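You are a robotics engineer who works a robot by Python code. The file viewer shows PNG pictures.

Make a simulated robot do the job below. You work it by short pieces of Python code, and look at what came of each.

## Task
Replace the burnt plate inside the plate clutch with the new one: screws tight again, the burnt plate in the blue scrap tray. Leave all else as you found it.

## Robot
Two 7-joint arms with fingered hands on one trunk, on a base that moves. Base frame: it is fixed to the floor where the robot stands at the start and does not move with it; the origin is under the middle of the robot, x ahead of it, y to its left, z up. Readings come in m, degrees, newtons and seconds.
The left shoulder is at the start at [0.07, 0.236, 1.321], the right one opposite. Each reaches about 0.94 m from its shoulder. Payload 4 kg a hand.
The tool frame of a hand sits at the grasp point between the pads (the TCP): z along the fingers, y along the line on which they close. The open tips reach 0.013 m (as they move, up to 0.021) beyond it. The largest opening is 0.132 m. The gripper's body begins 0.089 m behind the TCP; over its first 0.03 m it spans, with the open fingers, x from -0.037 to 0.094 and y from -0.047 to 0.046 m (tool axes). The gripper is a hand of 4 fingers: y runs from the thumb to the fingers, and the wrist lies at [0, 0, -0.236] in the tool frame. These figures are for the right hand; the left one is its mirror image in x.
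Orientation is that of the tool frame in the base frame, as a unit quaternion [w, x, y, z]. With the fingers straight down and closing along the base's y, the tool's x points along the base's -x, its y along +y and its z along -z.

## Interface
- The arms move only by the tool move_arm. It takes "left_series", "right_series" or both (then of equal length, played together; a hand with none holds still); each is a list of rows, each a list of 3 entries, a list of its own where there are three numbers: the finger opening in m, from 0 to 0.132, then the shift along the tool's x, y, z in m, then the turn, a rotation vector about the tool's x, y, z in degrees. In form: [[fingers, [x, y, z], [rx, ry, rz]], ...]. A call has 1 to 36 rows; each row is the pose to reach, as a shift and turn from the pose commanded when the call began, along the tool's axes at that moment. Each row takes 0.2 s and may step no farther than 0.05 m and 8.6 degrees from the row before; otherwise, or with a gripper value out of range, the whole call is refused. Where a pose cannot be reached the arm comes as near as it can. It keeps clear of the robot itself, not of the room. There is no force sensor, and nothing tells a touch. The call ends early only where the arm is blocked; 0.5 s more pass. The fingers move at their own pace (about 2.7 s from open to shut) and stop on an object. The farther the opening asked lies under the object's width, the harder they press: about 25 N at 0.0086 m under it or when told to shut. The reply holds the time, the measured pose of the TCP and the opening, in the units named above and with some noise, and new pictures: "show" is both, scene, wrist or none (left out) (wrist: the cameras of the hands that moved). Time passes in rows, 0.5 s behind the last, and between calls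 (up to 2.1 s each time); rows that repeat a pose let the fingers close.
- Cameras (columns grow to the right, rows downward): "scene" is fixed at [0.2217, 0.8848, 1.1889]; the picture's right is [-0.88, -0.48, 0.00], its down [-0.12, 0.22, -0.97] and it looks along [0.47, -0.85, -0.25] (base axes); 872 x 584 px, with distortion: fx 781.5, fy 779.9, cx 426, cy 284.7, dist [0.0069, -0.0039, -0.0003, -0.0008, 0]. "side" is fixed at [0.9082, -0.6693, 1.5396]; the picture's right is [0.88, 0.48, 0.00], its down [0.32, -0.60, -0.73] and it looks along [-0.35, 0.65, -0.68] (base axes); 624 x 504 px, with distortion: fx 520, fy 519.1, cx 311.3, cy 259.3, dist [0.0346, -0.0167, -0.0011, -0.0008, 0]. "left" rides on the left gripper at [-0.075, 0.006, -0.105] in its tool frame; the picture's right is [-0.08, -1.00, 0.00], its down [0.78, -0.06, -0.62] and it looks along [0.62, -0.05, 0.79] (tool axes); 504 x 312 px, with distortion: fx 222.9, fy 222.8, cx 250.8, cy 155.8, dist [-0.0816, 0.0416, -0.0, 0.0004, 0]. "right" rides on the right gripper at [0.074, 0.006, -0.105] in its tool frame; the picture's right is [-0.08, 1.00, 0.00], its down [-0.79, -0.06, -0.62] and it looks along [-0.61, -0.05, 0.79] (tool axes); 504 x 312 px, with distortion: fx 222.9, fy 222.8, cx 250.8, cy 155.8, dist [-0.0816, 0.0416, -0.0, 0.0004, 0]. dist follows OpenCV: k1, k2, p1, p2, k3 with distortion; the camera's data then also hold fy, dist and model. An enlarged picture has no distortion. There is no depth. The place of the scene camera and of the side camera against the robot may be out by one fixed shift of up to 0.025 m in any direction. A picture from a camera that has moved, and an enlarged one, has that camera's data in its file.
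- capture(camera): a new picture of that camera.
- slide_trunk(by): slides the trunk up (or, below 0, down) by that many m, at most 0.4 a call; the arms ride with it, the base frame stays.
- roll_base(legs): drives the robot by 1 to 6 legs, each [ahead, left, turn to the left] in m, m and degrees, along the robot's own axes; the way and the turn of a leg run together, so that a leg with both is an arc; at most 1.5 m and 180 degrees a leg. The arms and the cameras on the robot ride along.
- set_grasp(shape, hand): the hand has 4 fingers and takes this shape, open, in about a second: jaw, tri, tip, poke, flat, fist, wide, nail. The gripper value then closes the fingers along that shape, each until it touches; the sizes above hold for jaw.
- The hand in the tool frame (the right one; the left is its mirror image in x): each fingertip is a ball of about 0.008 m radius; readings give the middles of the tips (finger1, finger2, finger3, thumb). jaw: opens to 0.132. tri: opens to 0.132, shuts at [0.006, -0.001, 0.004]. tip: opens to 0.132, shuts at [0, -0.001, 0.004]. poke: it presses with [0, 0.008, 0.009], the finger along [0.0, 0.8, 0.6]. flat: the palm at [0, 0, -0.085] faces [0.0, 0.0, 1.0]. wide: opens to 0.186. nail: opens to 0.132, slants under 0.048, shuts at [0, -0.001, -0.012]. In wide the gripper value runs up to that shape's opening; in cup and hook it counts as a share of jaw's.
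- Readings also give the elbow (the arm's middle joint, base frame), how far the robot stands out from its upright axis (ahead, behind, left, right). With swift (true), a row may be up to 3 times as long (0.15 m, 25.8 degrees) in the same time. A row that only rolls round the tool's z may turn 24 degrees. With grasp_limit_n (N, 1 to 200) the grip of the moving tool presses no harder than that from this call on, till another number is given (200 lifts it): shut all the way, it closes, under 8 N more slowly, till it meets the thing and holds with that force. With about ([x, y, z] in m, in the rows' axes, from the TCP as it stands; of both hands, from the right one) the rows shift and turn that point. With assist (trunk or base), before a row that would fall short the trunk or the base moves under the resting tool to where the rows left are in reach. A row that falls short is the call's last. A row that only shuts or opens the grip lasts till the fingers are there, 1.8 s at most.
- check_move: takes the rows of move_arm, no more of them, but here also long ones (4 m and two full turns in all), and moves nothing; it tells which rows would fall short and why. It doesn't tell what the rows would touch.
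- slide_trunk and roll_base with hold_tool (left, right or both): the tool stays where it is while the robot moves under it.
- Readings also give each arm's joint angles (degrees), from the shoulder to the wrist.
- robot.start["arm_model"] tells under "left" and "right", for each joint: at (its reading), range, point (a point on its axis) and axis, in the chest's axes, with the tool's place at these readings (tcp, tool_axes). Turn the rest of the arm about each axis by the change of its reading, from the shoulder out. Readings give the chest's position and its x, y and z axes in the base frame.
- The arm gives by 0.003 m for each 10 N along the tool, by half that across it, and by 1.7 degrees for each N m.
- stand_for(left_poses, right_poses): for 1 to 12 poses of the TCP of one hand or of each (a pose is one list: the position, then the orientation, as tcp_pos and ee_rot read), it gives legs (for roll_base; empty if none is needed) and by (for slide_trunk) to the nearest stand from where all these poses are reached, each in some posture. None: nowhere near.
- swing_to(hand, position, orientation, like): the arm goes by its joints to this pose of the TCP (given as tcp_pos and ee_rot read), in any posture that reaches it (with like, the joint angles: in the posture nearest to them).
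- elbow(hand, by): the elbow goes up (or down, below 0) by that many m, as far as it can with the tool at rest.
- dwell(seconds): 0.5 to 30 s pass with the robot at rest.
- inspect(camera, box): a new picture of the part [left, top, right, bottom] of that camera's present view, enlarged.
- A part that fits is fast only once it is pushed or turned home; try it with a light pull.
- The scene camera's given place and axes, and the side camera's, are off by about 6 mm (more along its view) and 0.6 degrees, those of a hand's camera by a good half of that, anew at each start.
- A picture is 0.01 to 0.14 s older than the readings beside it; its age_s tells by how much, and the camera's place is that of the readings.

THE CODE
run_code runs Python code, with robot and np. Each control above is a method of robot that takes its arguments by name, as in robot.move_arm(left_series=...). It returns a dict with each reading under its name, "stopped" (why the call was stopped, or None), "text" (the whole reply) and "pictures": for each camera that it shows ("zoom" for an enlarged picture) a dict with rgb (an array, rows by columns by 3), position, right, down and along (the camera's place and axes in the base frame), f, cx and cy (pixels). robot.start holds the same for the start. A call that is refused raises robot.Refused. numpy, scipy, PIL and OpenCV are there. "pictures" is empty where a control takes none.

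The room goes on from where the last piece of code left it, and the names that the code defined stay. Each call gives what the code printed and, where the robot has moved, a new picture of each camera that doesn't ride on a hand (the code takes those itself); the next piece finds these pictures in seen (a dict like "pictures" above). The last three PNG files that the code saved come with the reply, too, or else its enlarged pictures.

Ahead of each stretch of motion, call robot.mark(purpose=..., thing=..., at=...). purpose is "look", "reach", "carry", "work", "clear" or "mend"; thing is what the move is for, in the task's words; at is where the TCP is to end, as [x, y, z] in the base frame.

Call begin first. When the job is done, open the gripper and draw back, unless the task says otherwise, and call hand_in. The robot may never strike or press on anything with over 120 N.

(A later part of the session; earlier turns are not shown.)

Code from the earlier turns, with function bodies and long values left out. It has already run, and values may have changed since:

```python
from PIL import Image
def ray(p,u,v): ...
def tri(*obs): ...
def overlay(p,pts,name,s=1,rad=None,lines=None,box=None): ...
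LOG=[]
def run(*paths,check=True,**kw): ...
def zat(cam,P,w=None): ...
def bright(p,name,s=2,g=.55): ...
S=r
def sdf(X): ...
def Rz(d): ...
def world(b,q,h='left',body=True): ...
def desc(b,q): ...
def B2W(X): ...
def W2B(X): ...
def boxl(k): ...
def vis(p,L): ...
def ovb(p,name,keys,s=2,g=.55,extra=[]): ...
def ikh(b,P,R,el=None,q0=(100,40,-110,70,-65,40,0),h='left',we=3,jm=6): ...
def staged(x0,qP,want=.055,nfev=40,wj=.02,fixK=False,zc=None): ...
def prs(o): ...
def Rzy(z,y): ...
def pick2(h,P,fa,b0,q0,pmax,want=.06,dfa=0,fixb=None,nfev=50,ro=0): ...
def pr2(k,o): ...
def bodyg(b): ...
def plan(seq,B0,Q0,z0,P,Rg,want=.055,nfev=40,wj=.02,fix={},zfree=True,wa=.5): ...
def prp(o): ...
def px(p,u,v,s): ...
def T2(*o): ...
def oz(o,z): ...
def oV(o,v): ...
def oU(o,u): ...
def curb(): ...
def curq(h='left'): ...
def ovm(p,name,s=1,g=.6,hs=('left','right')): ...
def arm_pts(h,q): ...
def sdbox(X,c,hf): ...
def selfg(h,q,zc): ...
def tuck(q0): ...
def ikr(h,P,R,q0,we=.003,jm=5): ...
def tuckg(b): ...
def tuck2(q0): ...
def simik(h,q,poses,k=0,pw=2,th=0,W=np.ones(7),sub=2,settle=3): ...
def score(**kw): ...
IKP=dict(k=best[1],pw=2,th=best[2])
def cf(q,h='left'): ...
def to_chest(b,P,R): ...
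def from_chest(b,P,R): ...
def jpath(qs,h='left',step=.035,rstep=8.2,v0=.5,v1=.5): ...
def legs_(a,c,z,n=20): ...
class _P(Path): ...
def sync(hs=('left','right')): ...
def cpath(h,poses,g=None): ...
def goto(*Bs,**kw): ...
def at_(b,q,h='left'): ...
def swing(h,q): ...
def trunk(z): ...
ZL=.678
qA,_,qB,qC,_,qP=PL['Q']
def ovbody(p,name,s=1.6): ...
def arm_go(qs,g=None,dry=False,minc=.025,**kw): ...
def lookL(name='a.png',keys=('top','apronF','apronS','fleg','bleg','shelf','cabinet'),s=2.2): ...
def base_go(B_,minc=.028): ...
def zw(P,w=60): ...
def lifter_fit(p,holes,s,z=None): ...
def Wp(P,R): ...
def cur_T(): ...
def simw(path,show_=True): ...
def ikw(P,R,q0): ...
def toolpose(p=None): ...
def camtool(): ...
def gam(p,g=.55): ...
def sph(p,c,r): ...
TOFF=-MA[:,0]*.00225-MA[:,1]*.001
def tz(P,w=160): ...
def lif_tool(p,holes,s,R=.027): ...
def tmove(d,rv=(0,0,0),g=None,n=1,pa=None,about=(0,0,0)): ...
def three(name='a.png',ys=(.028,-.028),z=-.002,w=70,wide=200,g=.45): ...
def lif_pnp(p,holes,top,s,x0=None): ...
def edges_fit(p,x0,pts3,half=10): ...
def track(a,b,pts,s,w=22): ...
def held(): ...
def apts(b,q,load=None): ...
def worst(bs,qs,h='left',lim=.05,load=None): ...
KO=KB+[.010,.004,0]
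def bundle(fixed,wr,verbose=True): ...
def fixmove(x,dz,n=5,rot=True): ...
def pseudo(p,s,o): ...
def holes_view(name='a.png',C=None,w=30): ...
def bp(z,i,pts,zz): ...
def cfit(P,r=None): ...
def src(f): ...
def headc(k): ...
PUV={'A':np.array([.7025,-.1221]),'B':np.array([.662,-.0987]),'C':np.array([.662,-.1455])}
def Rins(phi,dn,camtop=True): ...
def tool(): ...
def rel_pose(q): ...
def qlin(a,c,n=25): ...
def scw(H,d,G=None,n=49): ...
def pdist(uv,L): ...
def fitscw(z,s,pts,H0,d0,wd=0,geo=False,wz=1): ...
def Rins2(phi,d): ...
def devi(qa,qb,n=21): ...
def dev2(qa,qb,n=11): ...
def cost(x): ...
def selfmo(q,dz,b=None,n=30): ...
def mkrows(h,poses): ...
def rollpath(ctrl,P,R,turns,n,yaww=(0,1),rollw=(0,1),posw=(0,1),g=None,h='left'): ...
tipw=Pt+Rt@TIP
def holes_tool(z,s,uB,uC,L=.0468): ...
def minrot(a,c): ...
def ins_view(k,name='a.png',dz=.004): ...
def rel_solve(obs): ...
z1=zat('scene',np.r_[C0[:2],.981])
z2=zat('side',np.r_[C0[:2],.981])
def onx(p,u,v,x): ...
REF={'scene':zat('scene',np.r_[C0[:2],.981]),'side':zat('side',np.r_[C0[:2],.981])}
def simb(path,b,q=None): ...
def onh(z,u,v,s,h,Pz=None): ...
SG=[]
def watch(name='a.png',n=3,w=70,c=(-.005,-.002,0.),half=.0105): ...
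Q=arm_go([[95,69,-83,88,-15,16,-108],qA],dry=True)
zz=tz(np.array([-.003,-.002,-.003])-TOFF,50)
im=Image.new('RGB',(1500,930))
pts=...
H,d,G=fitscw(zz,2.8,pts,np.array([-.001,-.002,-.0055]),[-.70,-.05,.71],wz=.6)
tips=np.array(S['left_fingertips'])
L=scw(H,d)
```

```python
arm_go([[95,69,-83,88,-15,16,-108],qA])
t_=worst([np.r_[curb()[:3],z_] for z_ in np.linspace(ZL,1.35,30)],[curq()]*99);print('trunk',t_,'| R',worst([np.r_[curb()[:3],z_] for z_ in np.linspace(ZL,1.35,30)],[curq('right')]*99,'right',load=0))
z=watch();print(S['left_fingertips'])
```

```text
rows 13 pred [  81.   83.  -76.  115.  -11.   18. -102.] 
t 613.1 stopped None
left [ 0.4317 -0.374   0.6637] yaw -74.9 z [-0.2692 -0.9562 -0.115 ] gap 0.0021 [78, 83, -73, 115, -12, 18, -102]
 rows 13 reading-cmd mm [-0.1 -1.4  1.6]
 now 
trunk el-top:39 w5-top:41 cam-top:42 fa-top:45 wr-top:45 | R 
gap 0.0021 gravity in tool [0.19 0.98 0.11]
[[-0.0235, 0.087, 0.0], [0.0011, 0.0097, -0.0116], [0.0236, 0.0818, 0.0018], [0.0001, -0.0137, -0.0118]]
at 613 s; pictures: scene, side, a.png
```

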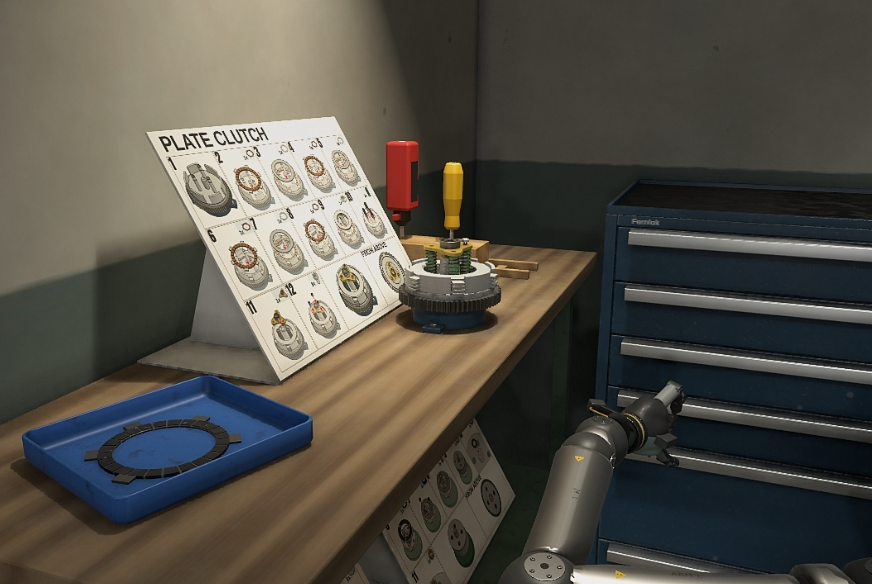

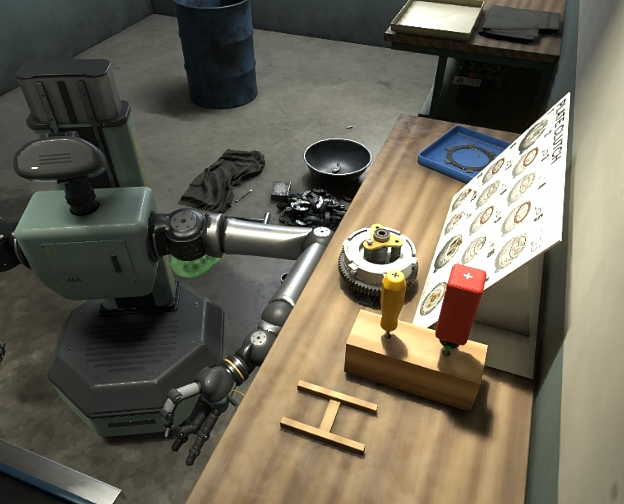

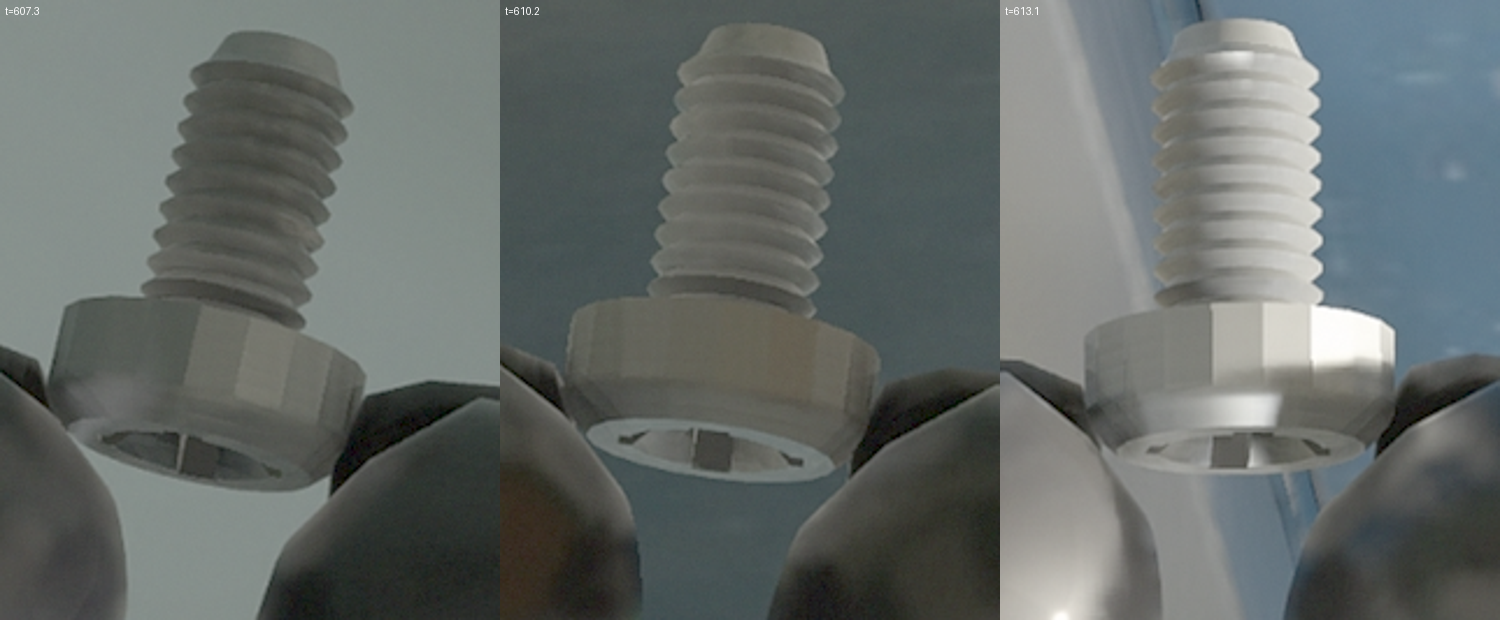

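```python
def Rins3(phi,d):
    "tool orientation (bench frame) with d pointing down and the tool's z toward azimuth phi"
    d=np.array(d,float)/np.linalg.norm(d);e=np.array([0,0,1.])-d*d[2];e/=np.linalg.norm(e);a=np.radians(phi);h=np.array([np.cos(a),np.sin(a),0]);dn=np.array([0,0,-1.])
    return np.c_[dn,h,np.cross(dn,h)]@np.c_[d,e,np.cross(d,e)].T
DS=np.array([-.68,-.02,.733]);TIP=np.array([-.0118,-.002,.0075]);qc=curq()
for zc in (1.28,1.33,1.38):
  b=np.r_[curb()[:3],zc];R_=Rins3(0,DS)
  qh,e=ikh(b,np.r_[.62,-.122,1.06]-R_@TIP,R_,q0=np.array([85,80,-103,100,-63,-48,75.]))
  for mids in ([],[[80,72,-85,115,-30,-10,-10]]):
    ps=jpath([qc]+mids+[qh],step=.04,rstep=8.2,v0=.5,v1=.3);Q=simik('left',qc,ps,**IKP)
    Ti=Rz(-b[2])@(np.r_[PUV['A'],.977]-R_@TIP-[b[0],b[1],0])-[.003,0,zc];Ri=Rz(-b[2])@R_
    Q2=simik('left',Q[-1],[(ps[-1][0]*(1-t)+Ti*t,Ri) for t in np.linspace(.1,1,10)],**IKP)
    print(zc,len(ps),Q[::5].round().astype(int).tolist(),Q[-1].round(),Q2[-1].round(),worst([b]*99,Q))
    print('    ',[world(b,q,body=False)[2].round(2).tolist() for q in Q[::4]])
```

```text
1.28 34 [[78, 84, -73, 115, -13, 18, -99], [76, 88, -74, 115, -17, 14, -80], [75, 93, -75, 116, -26, 8, -52], [76, 97, -74, 117, -41, 0, -20], [76, 98, -71, 118, -61, -11, 16], [77, 93, -67, 118, -83, -24, 54], [-12, 110, 6, 120, -78, -26, 92]] [-18. 119.   6. 121. -74. -25. 107.] [-34. 115.   6. 104. -56. -30.  92.] 
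     [[0.39, -0.42, 1.26], [0.42, -0.4, 1.23], [0.46, -0.37, 1.18], [0.51, -0.32, 1.13], [0.55, -0.26, 1.08], [0.58, -0.2, 1.06], [0.61, -0.15, 1.06], [0.62, -0.12, 1.07], [0.62, -0.12, 1.07]]
1.28 34 [[78, 83, -73, 115, -13, 17, -99], [76, 81, -74, 115, -17, 11, -78], [74, 82, -75, 115, -23, 4, -47], [71, 87, -77, 116, -31, -4, -13], [70, 94, -77, 118, -43, -11, 21], [72, 98, -74, 118, -64, -21, 53], [8, 99, -7, 119, -83, -29, 86]] [-19. 118.   7. 121. -75. -26. 107.] [-34. 114.   6. 104. -56. -30.  91.] load-items:4 thumb-items:13 fing-items:23
     [[0.38, -0.42, 1.26], [0.39, -0.43, 1.23], [0.41, -0.43, 1.17], [0.44, -0.4, 1.11], [0.49, -0.34, 1.06], [0.54, -0.26, 1.01], [0.59, -0.17, 1.01], [0.62, -0.11, 1.04], [0.63, -0.12, 1.07]]
1.33 34 [[78, 84, -73, 115, -13, 18, -99], [76, 87, -74, 115, -17, 13, -80], [75, 92, -75, 116, -26, 7, -53], [74, 95, -76, 117, -40, -2, -20], [74, 96, -74, 117, -58, -14, 16], [75, 92, -73, 117, -77, -28, 53], [-31, 100, 24, 118, -83, -35, 90]] [-31. 110.  17. 119. -78. -35. 106.] [-47. 111.  16. 101. -53. -35.  89.] 
     [[0.39, -0.42, 1.31], [0.42, -0.41, 1.27], [0.46, -0.38, 1.22], [0.5, -0.33, 1.16], [0.54, -0.27, 1.11], [0.58, -0.21, 1.08], [0.61, -0.15, 1.07], [0.63, -0.11, 1.07], [0.62, -0.12, 1.07]]
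1.33 34 [[78, 83, -73, 115, -13, 17, -99], [76, 81, -74, 115, -17, 11, -78], [74, 82, -75, 115, -23, 3, -48], [71, 86, -77, 116, -31, -5, -13], [69, 92, -78, 117, -42, -14, 21], [70, 96, -77, 117, -61, -24, 53], [-12, 91, 10, 117, -83, -36, 84]] [-29. 114.  12. 120. -74. -33. 107.] [-46. 113.  12. 101. -51. -34.  90.] load-items:25 thumb-items:39 fing-items:42
     [[0.38, -0.42, 1.31], [0.39, -0.43, 1.28], [0.41, -0.43, 1.22], [0.44, -0.4, 1.16], [0.48, -0.35, 1.09], [0.54, -0.27, 1.04], [0.59, -0.18, 1.03], [0.62, -0.11, 1.05], [0.63, -0.12, 1.07]]
1.38 34 [[78, 83, -73, 115, -13, 18, -99], [77, 82, -74, 115, -21, 11, -79], [76, 82, -75, 115, -32, 2, -50], [75, 81, -76, 115, -45, -10, -15], [74, 81, -78, 115, -59, -23, 23], [72, 81, -79, 115, -72, -35, 60], [73, 82, -82, 115, -83, -45, 88]] [  98.   82. -110.  115.  -83.  -47.   99.] [  90.   79. -117.   96.  -53.  -44.   76.] 
     [[0.38, -0.42, 1.36], [0.4, -0.42, 1.32], [0.42, -0.42, 1.26], [0.45, -0.39, 1.19], [0.48, -0.35, 1.13], [0.52, -0.29, 1.08], [0.57, -0.22, 1.06], [0.6, -0.17, 1.06], [0.62, -0.13, 1.07]]
1.38 34 [[78, 83, -73, 115, -13, 17, -99], [77, 80, -74, 115, -18, 11, -78], [75, 78, -75, 115, -27, 1, -48], [74, 76, -76, 115, -40, -11, -12], [73, 77, -77, 115, -56, -24, 26], [72, 79, -79, 115, -71, -36, 61], [72, 82, -81, 115, -82, -45, 88]] [  95.   82. -107.  115.  -84.  -47.   99.] [  88.   79. -114.   96.  -54.  -45.   76.] 
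     [[0.38, -0.42, 1.36], [0.38, -0.43, 1.33], [0.39, -0.44, 1.27], [0.41, -0.43, 1.21], [0.45, -0.39, 1.14], [0.5, -0.33, 1.09], [0.55, -0.26, 1.06], [0.59, -0.18, 1.06], [0.62, -0.13, 1.07]]
at 613 s; pictures: none, as the robot has not moved
```

```python
t_=worst([np.r_[curb()[:3],z_] for z_ in np.linspace(ZL,1.39,30)],[curq('right')]*99,'right',load=0);print('R',t_)
trunk(1.38)
z=watch();print(S['left_fingertips'])
Pt,Rt=tool()
zs=zat('side',Pt,70);bright(zs,'b.png',2,.55)
```

```text
R 
t 617.9 stopped None
left [ 0.4318 -0.3748  1.0138] yaw -74.4 z [-0.2706 -0.9556 -0.1164] gap 0.0032 [80, 83, -75, 114, -12, 18, -102]
t 622.5 stopped None
left [ 0.4319 -0.3737  1.3649] yaw -74.4 z [-0.2706 -0.9556 -0.1164] gap 0.0022 [82, 83, -77, 114, -12, 19, -102]
chest [-0.1093, 0.0028, 1.3785]
gap 0.0022 gravity in tool [0.19 0.98 0.12]
[[-0.0235, 0.087, 0.0], [-0.0004, 0.0086, -0.0097], [0.0236, 0.0818, 0.0018], [0.0004, -0.0122, -0.0122]]
at 622 s; pictures: scene, side, a.png, b.png
```

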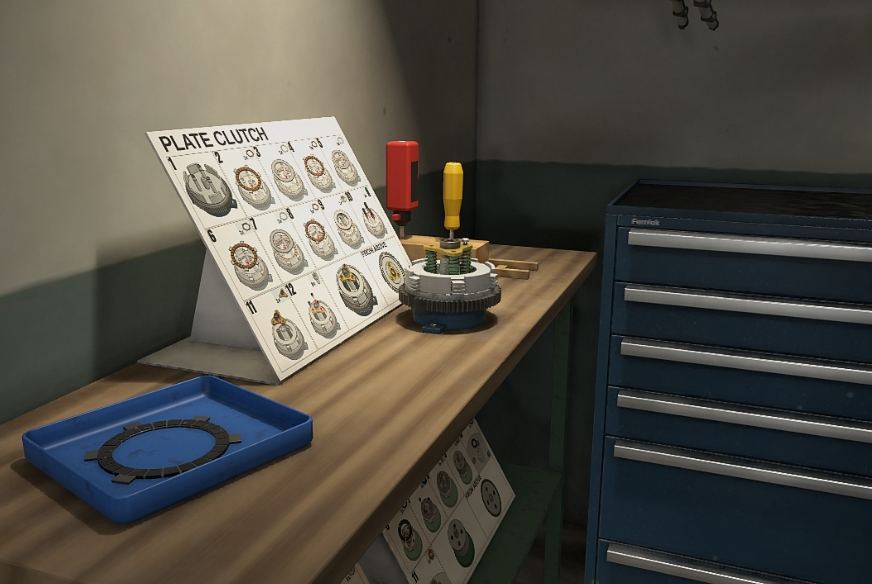

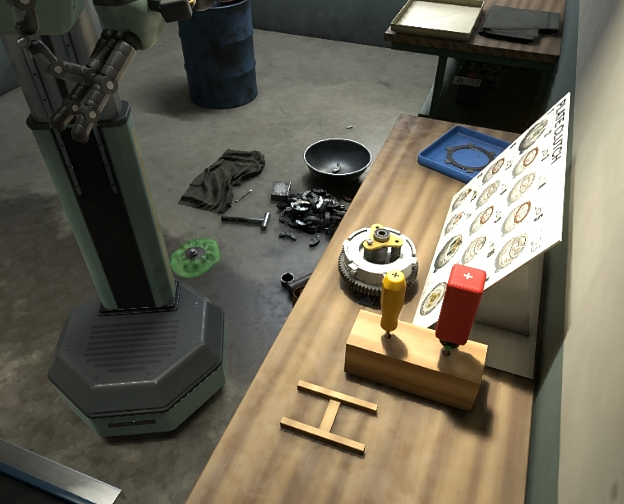

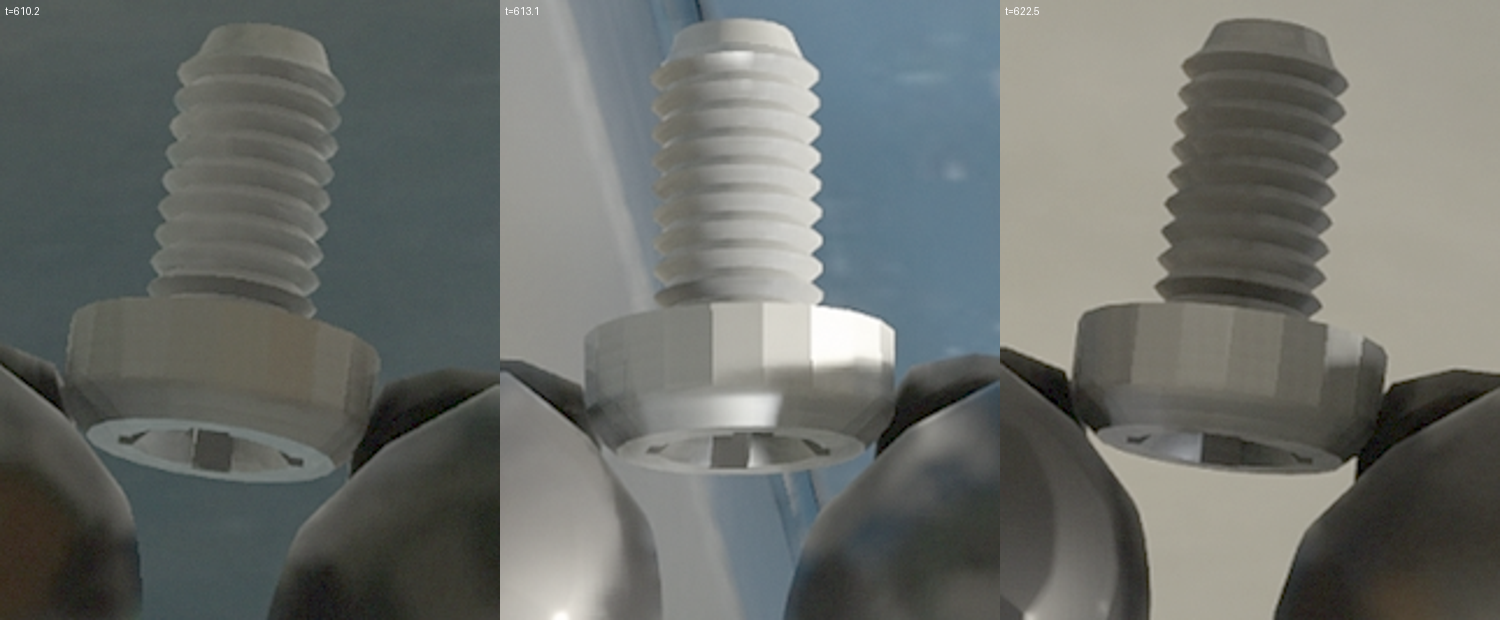

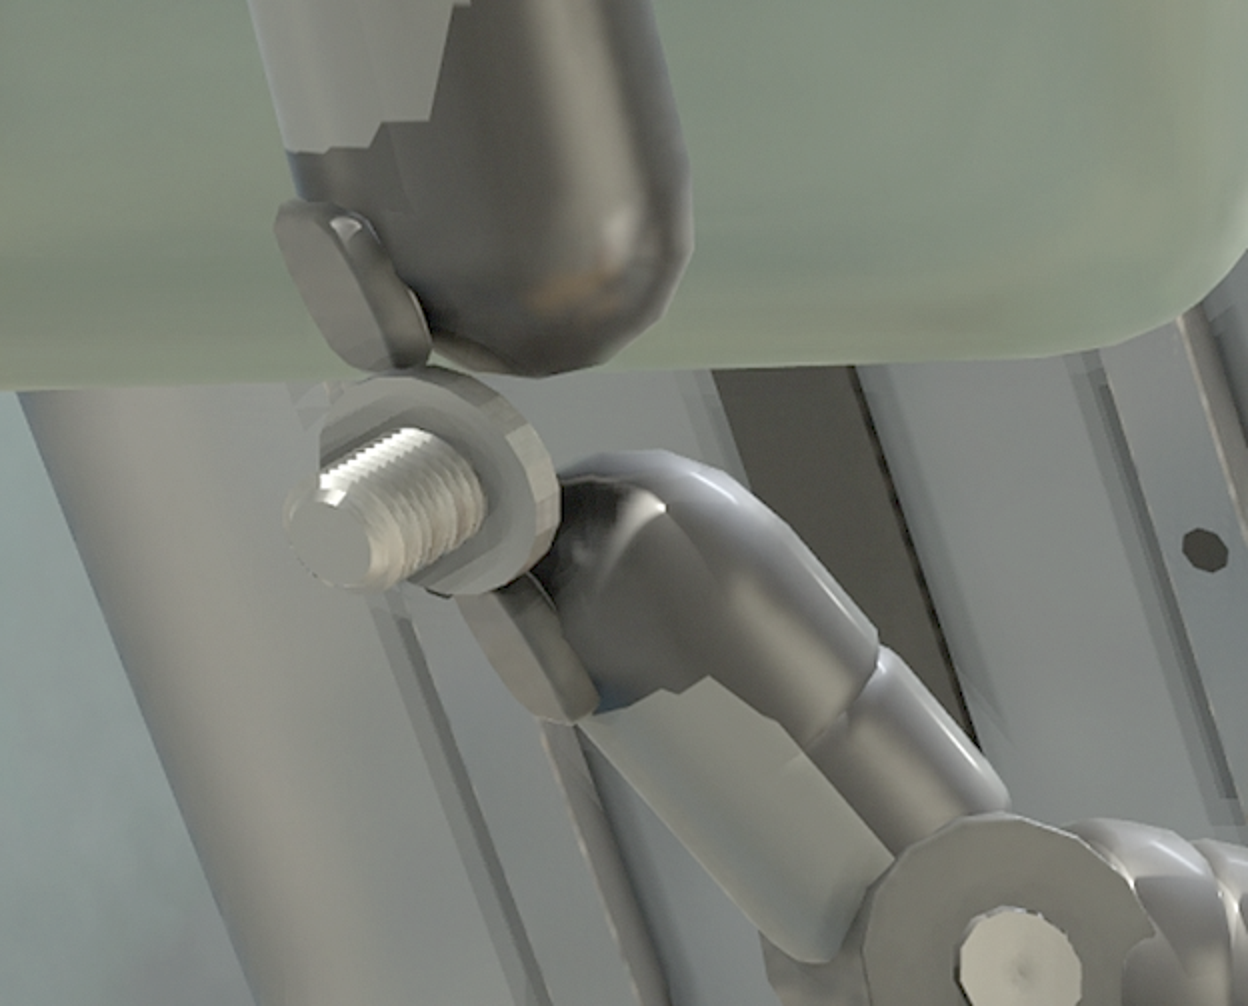

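```python
for i in range(2):
    r=robot.capture(camera='left');print(r['text'][:120],r['pictures']['left'].get('age_s'));z=watch()
zz=tz(np.array([-.006,-.002,.001])-TOFF,64);bright(zz,'b.png',2.8,.5)
o1,r1=ray(*px(zs,440,482,2));o2,r2=ray(*px(zs,330,545,2))
Hh=o1+r1*((Pt-o1)@r1);bq=(Hh-o2)@r2;cq=np.linalg.norm(Hh-o2)**2-.011**2;tt=bq-np.sqrt(bq*bq-cq);dd=(o2+r2*tt-Hh)/.011
print('dir in tool (side cam)',Rt.T@dd,'view',Rt.T@r1)
```

```text
taken 0.034
gap 0.0022 gravity in tool [0.19 0.98 0.12]
taken 0.034
gap 0.0022 gravity in tool [0.19 0.98 0.12]
dir in tool (side cam) [-0.6477 -0.0458  0.7605] view [ 0.9545  0.165  -0.2484]
at 622 s; pictures: a.png, b.png
```

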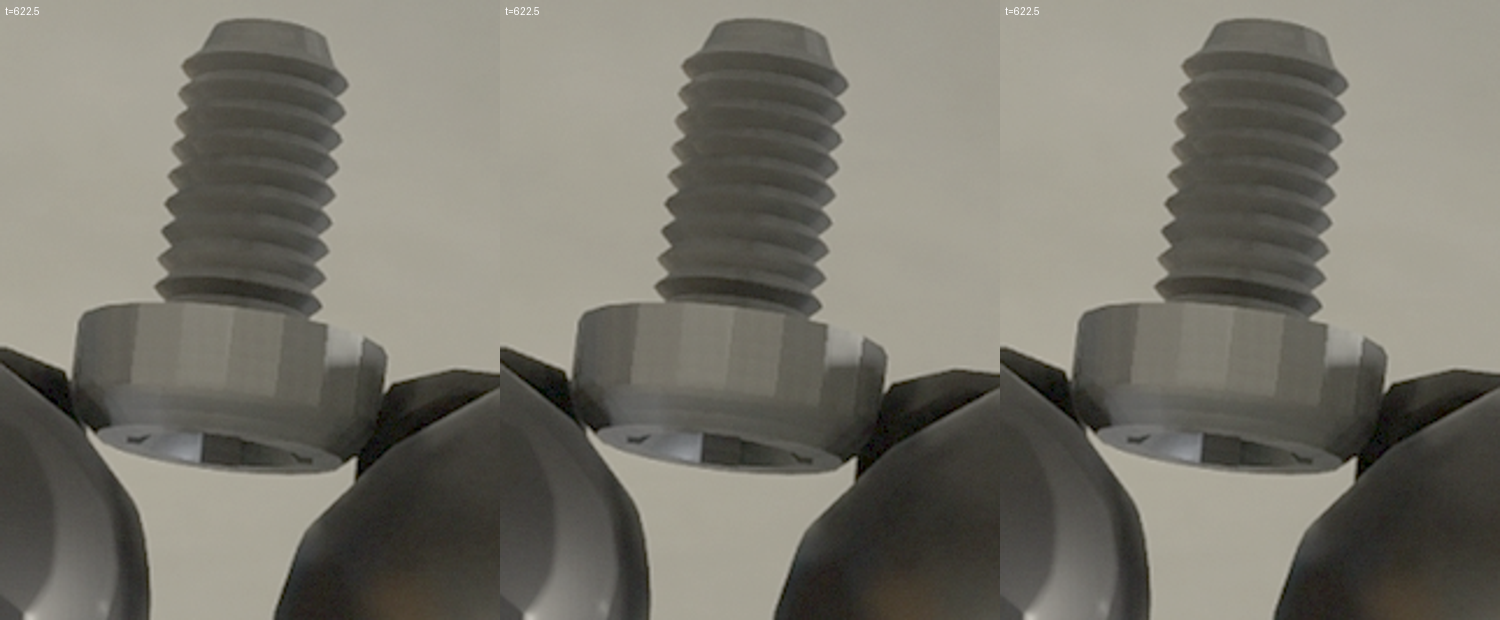

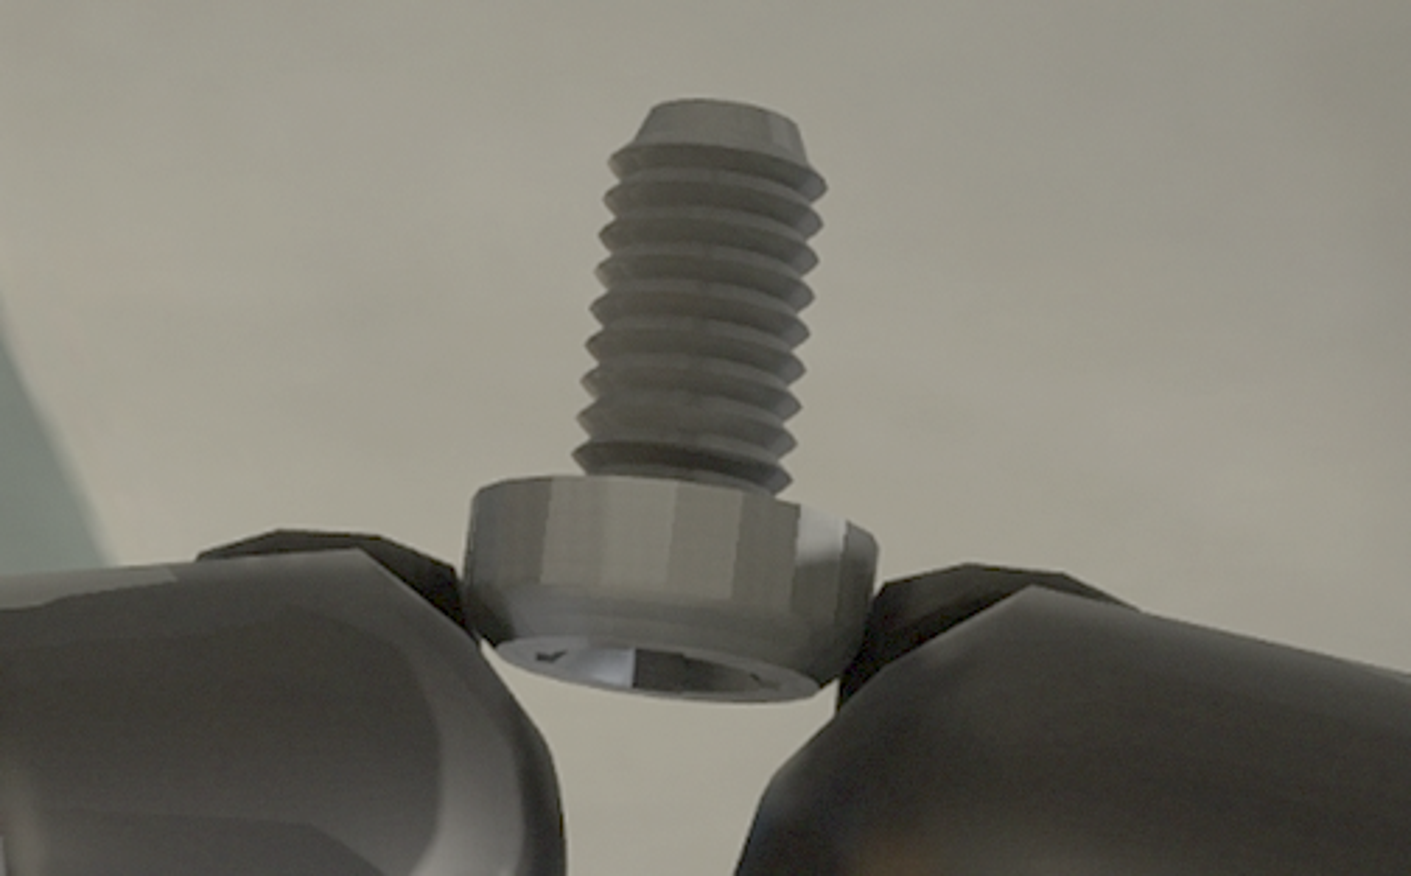

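```python
pts={0:[(497,650),(817,690),(600,637),(740,701),(620,690),(720,657)],1:[(465,590),(868,635)],2:[(474,495),(879,545),(600,475),(740,490)],4:[(655,106),(797,125),(720,98)]}
H,d,G=fitscw(zz,2.8,pts,np.array([-.002,-.002,-.004]),[-.69,-.04,.72],wz=1.5,wd=.2)
DS=np.array([-.695,-.03,.718]);DS/=np.linalg.norm(DS);HS=H.copy();TIP=H+DS*.0148
b=curb();qc=curq();R_=Rins3(0,DS)
for tipz,du in ((1.03,0),(1.04,-.005)):
  qh,e=ikh(b,np.r_[PUV['A']+[du,0],tipz]-R_@TIP,R_,q0=np.array([85,78,-105,100,-63,-46,80.]));print(qh.round(),e)
  for mids in ([],[[82,80,-85,115,-45,-5,-10]],[[88,82,-85,116,-30,5,-40],[92,82,-95,112,-70,-40,70]]):
    ps=jpath([qc]+mids+[qh],step=.04,rstep=8.2,v0=.5,v1=.4);Q=simik('left',qc,ps,**IKP)
    print(len(ps),Q[::6].round().astype(int).tolist(),Q[-1].round(),worst([b]*99,Q[:-2]))
    print('    ',[world(b,q,body=False)[2].round(2).tolist() for q in Q[::4]])
    print('    ',robot.check_move(left_series=mkrows('left',cpath('left',ps).p)[:36])['text'][:200].split('left fingertips')[0])
```

```text
H [-0.53 -1.32 -1.88] d [-0.726 -0.061  0.685] tip [-11.42  -2.24   8.4 ] rms 1.23
[  88.   83. -104.  100.  -64.  -46.   78.] 0.0001330220392473788
32 [[82, 83, -77, 114, -13, 18, -99], [80, 83, -78, 112, -20, 9, -75], [78, 83, -80, 109, -31, -5, -39], [75, 83, -81, 106, -44, -20, 3], [72, 83, -83, 103, -56, -35, 44], [70, 83, -84, 100, -65, -47, 73]] [ 70.  83. -84. 100. -66. -48.  77.] fing-drivers:8 fing-items:34 load-items:38 load-drivers:44 thumb-drivers:45
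     [[0.39, -0.42, 1.36], [0.42, -0.43, 1.32], [0.47, -0.42, 1.26], [0.52, -0.39, 1.2], [0.57, -0.35, 1.13], [0.62, -0.28, 1.08], [0.66, -0.21, 1.05], [0.69, -0.15, 1.04]]
     every row is in reach

33 [[82, 83, -77, 115, -13, 18, -99], [80, 82, -78, 114, -22, 11, -74], [79, 82, -79, 113, -34, -1, -37], [76, 81, -81, 110, -47, -16, 4], [73, 82, -83, 105, -58, -32, 43], [71, 83, -85, 101, -64, -45, 71]] [ 71.  83. -85. 100. -66. -48.  77.] fing-drivers:11 fing-items:32 load-items:36
     [[0.38, -0.42, 1.36], [0.4, -0.42, 1.32], [0.42, -0.42, 1.26], [0.46, -0.4, 1.19], [0.51, -0.36, 1.13], [0.57, -0.3, 1.08], [0.63, -0.23, 1.05], [0.68, -0.17, 1.04], [0.7, -0.12, 1.04]]
     every row is in reach

33 [[82, 83, -77, 115, -13, 18, -99], [81, 83, -77, 115, -21, 11, -72], [80, 82, -78, 114, -34, -1, -35], [79, 82, -79, 112, -48, -17, 7], [76, 82, -81, 109, -61, -33, 47], [72, 83, -84, 102, -66, -46, 74]] [ 71.  83. -85. 100. -66. -48.  77.] fing-drivers:10 fing-items:49 load-items:49
     [[0.38, -0.42, 1.36], [0.4, -0.42, 1.33], [0.42, -0.42, 1.28], [0.46, -0.4, 1.23], [0.51, -0.37, 1.17], [0.57, -0.31, 1.12], [0.62, -0.25, 1.09], [0.67, -0.18, 1.07], [0.7, -0.12, 1.04]]
     every row is in reach

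[  90.   83. -105.  102.  -67.  -46.   80.] 0.000292576759778441
32 [[82, 83, -77, 114, -13, 18, -99], [80, 83, -78, 113, -21, 9, -74], [78, 83, -79, 110, -32, -5, -38], [76, 83, -81, 107, -45, -20, 4], [73, 83, -83, 104, -58, -35, 45], [71, 83, -84, 102, -68, -47, 75]] [ 71.  83. -84. 101. -69. -48.  78.] fing-drivers:11 fing-items:43 load-items:47 load-drivers:49
     [[0.39, -0.42, 1.36], [0.42, -0.42, 1.32], [0.46, -0.42, 1.26], [0.52, -0.39, 1.2], [0.57, -0.34, 1.14], [0.62, -0.28, 1.09], [0.66, -0.21, 1.06], [0.69, -0.15, 1.05]]
     every row is in reach

33 [[82, 83, -77, 115, -13, 18, -99], [81, 82, -78, 114, -22, 11, -73], [79, 82, -79, 113, -35, -1, -37], [77, 82, -81, 110, -48, -16, 5], [74, 82, -83, 106, -60, -32, 44], [72, 83, -84, 102, -67, -45, 73]] [ 72.  83. -85. 101. -69. -48.  78.] fing-drivers:15 fing-items:40 load-items:45
     [[0.38, -0.42, 1.36], [0.4, -0.42, 1.32], [0.42, -0.42, 1.26], [0.46, -0.4, 1.19], [0.51, -0.35, 1.13], [0.57, -0.3, 1.08], [0.62, -0.23, 1.06], [0.67, -0.17, 1.05], [0.7, -0.12, 1.05]]
     every row is in reach

33 [[82, 83, -77, 115, -13, 18, -99], [81, 83, -77, 115, -21, 11, -72], [80, 82, -78, 114, -34, -1, -35], [79, 82, -79, 112, -49, -17, 7], [77, 82, -81, 109, -62, -33, 47], [73, 83, -84, 104, -69, -46, 75]] [ 72.  83. -85. 101. -69. -48.  78.] fing-drivers:12
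     [[0.38, -0.42, 1.36], [0.4, -0.42, 1.33], [0.42, -0.42, 1.28], [0.46, -0.4, 1.23], [0.51, -0.37, 1.17], [0.57, -0.31, 1.12], [0.62, -0.25, 1.09], [0.67, -0.18, 1.07], [0.7, -0.12, 1.05]]
     every row is in reach
at 622 s; pictures: scene, side
```

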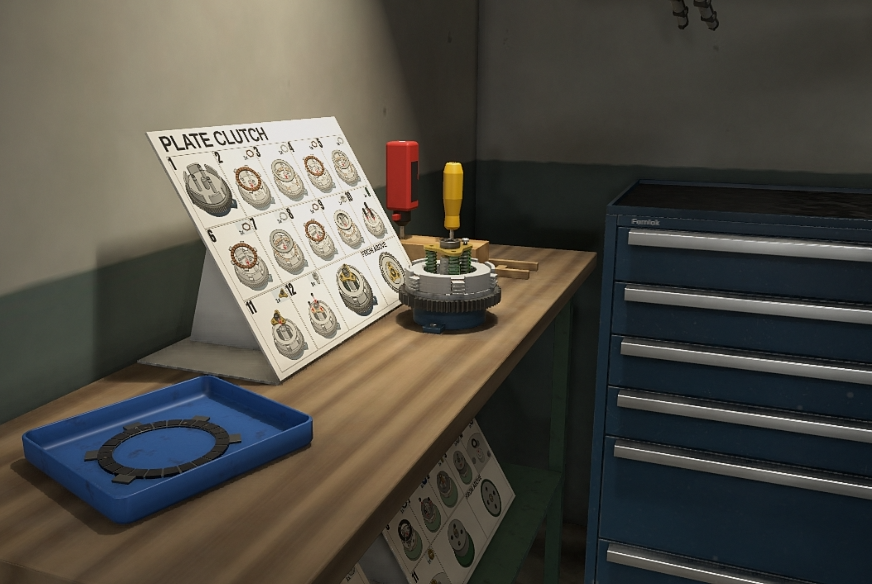

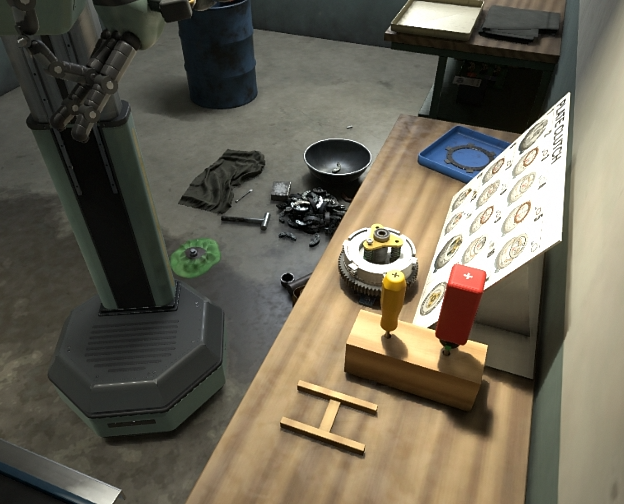

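```python
qh,e=ikh(b,np.r_[PUV['A']+[-.004,0],1.03]-R_@TIP,R_,q0=np.array([85,78,-105,100,-63,-46,80.]))
ps=jpath([qc,[88,82,-85,116,-30,5,-40],[92,82,-95,112,-70,-40,70],qh],step=.04,rstep=7.8,v0=.5,v1=.5);n=len(ps)
off=Rz(-b[2])@np.array([-.012,.035,.02]);tt=np.arange(1,n+1)/n;bump=np.sin(np.pi*tt**2)**2
ps=[(P+off*w_,R) for (P,R),w_ in zip(ps,bump)];Q=simik('left',qc,ps,**IKP);t_=worst([b]*99,Q[:-3])
print(n,Q[::6].round().astype(int).tolist(),Q[-1].round(),t_,'|',worst([b],Q[-1:]));print([world(b,q,body=False)[2].round(2).tolist() for q in Q[::4]])
assert n<=36 and int(t_.split()[0].split(':')[1])>28
run(cpath('left',ps))
z=watch();print(S['left_fingertips'])
Pt,Rt=tool();tipw=Pt+Rt@TIP
z1=zat('scene',tipw+[0,0,.005],72);z2=zat('side',tipw+[0,0,.005],52)
im=Image.new('RGB',(1500,600));im.paste(Image.fromarray(gam(z1,.7)['rgb']),(0,0));im.paste(Image.fromarray(gam(z2,.7)['rgb']),(876,0));im.save('b.png')
w=lookL('c.png',keys=())
```

```text
34 [[82, 83, -77, 115, -13, 18, -99], [81, 83, -77, 115, -21, 11, -74], [81, 84, -77, 116, -33, 0, -39], [80, 86, -78, 117, -48, -14, 2], [79, 88, -80, 116, -62, -29, 42], [74, 84, -84, 106, -67, -44, 71]] [ 72.  83. -86. 101. -66. -48.  78.] fing-drivers:23 | fing-drivers:35 fing-items:36 load-items:38
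[[0.38, -0.42, 1.36], [0.4, -0.42, 1.33], [0.42, -0.42, 1.29], [0.45, -0.4, 1.24], [0.49, -0.36, 1.19], [0.54, -0.3, 1.15], [0.59, -0.23, 1.12], [0.65, -0.18, 1.09], [0.69, -0.14, 1.05]]
Traceback (most recent call last):
  File "code375", line 7, in <module>
    assert n<=36 and int(t_.split()[0].split(':')[1])>28
           ^^^^^^^^^^^^^^^^^^^^^^^^^^^^^^^^^^^^^^^^^^^^^
AssertionError
at 622 s; pictures: none, as the robot has not moved
```

```python
Xs=np.array([world(b,q,body=False)[0][27:35] for q in Q]).reshape(-1,3);dd_=np.hypot(np.linalg.norm(Xs[:,:2]-W2B(np.array([.767,-.206,0]))[:2],axis=1)-.017,np.maximum(Xs[:,2]-1.077,0))-.012;print(dd_.min());assert dd_.min()>.03
run(cpath('left',ps))
z=watch();print(S['left_fingertips'])
Pt,Rt=tool();tipw=Pt+Rt@TIP
z1=zat('scene',tipw+[0,0,.005],72);z2=zat('side',tipw+[0,0,.005],52)
im=Image.new('RGB',(1500,600));im.paste(Image.fromarray(gam(z1,.7)['rgb']),(0,0));im.paste(Image.fromarray(gam(z2,.7)['rgb']),(876,0));im.save('b.png')
w=lookL('c.png',keys=())
```

```text
0.04167972758294555
t 629.8 stopped None
left [ 0.7132 -0.04    1.042 ] yaw -171.2 z [ 0.6922  0.0856 -0.7166] gap 0.0023 [64, 83, -79, 100, -66, -49, 77]
 rows 34 reading-cmd mm [ 2.8 -1.4 -0.3]
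gap 0.0023 gravity in tool [-0.7  -0.03  0.72]
[[-0.0235, 0.087, 0.0], [-0.0004, 0.0086, -0.0097], [0.0236, 0.0818, 0.0018], [0.0008, -0.0133, -0.0113]]
at 630 s; pictures: scene, side, a.png, b.png, c.png
```

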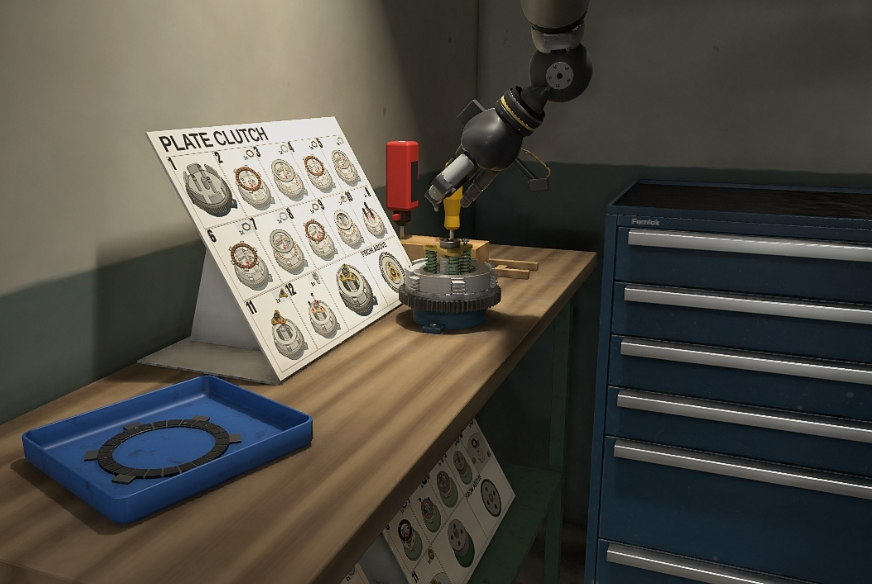

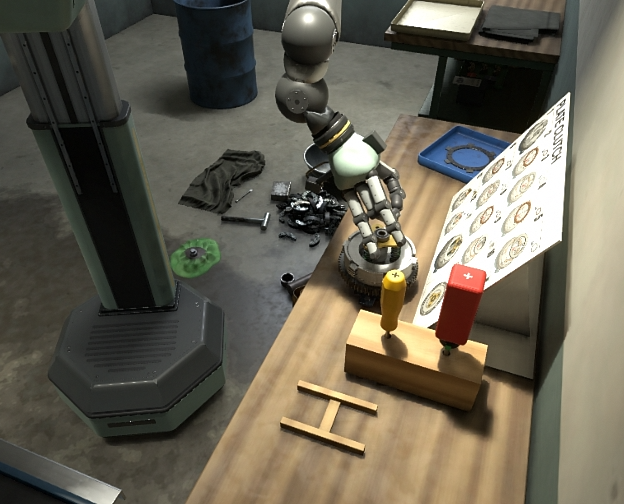

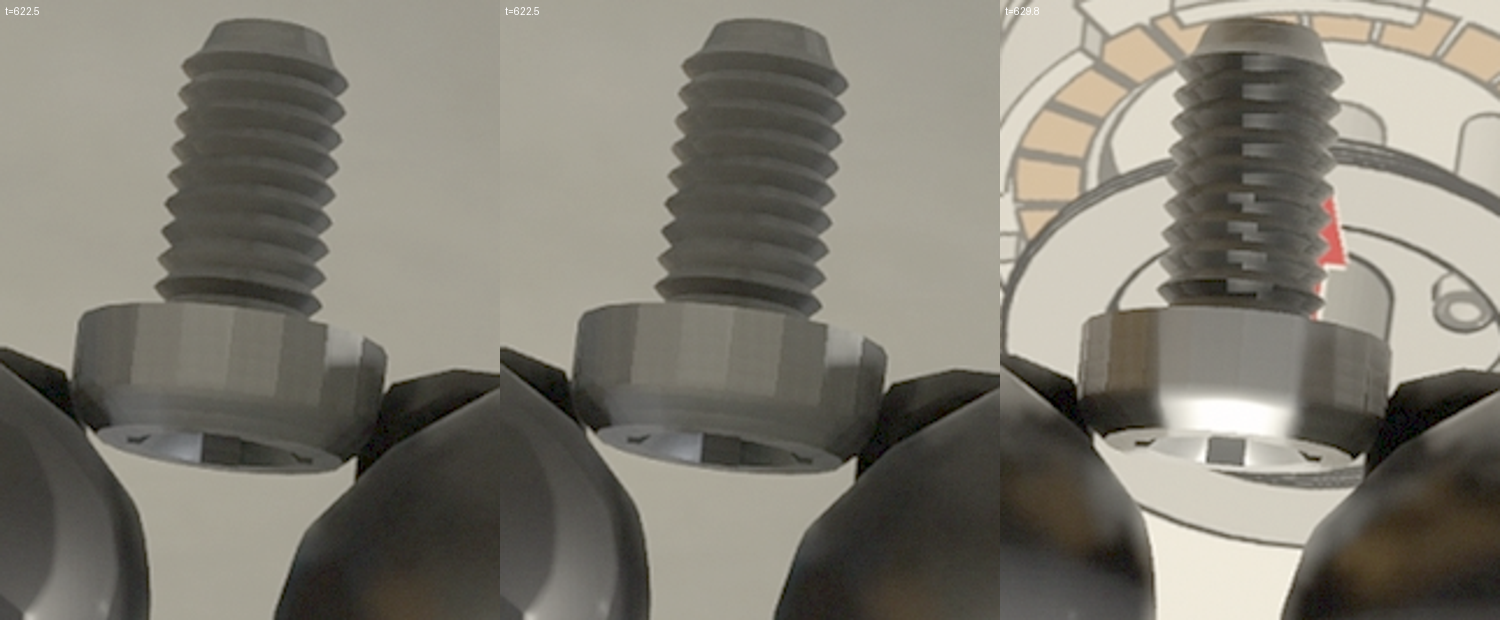

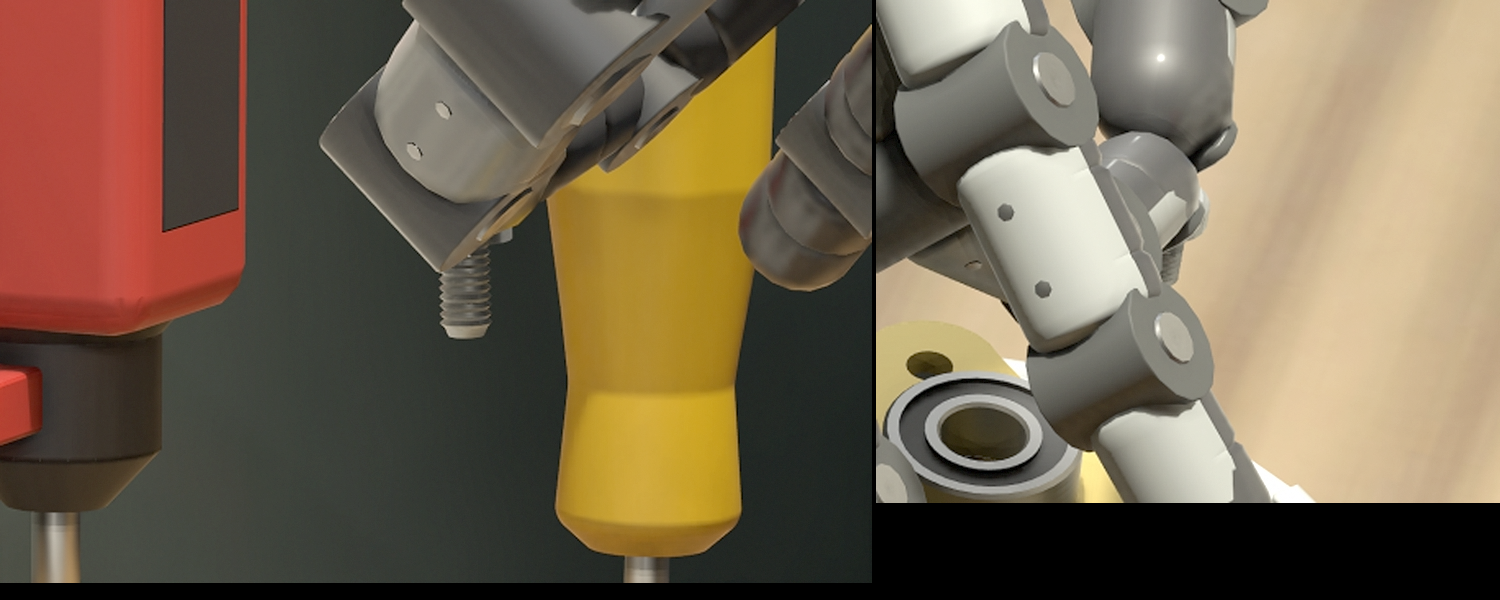

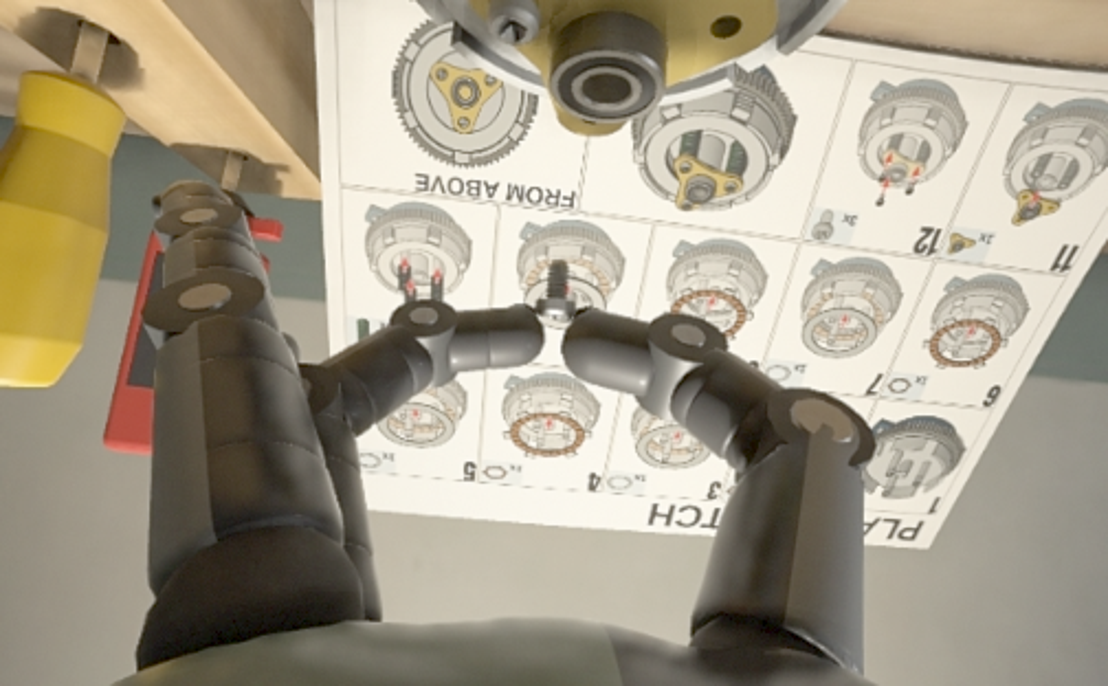

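```python
LF={}
for k,(a_,c_) in dict(A=((453,393),(734,500)),B=((639,441),(523,350)),C=((735,386),(440,529)),O=((609,347),(571,411))).items():
    LF[k],e=tri(px(REF['scene'],*a_,1.4),px(REF['side'],*c_,1.8));print(k,W2B(LF[k]),np.round(e,5))
Pt,Rt=tool()
zl=tz(Rt.T@(LF['O']+[0,0,-.002]-Pt)-TOFF,140);bright(zl,'a.png',2.8,.7)
zz=tz(np.array([-.006,-.002,.001])-TOFF,64);bright(zz,'b.png',2.4,.7)
tp,e=tri((z1,465,334),(z2,1163-876,287));print('tip',W2B(tp),e,'by reading',W2B(Pt+Rt@TIP))
```

```text
A [ 0.7029 -0.1232  0.9812] [0.0001 0.0001]
B [ 0.6623 -0.0997  0.9812] [0. 0.]
C [ 0.6624 -0.1462  0.9812] [0. 0.]
O [ 0.6759 -0.1231  0.9909] [0.0001 0.0001]
tip [ 0.6986 -0.1298  1.0282] [0.0004922460389637878, 0.0004922460389636866] by reading [ 0.701  -0.1272  1.0281]
at 630 s; pictures: a.png, b.png
```

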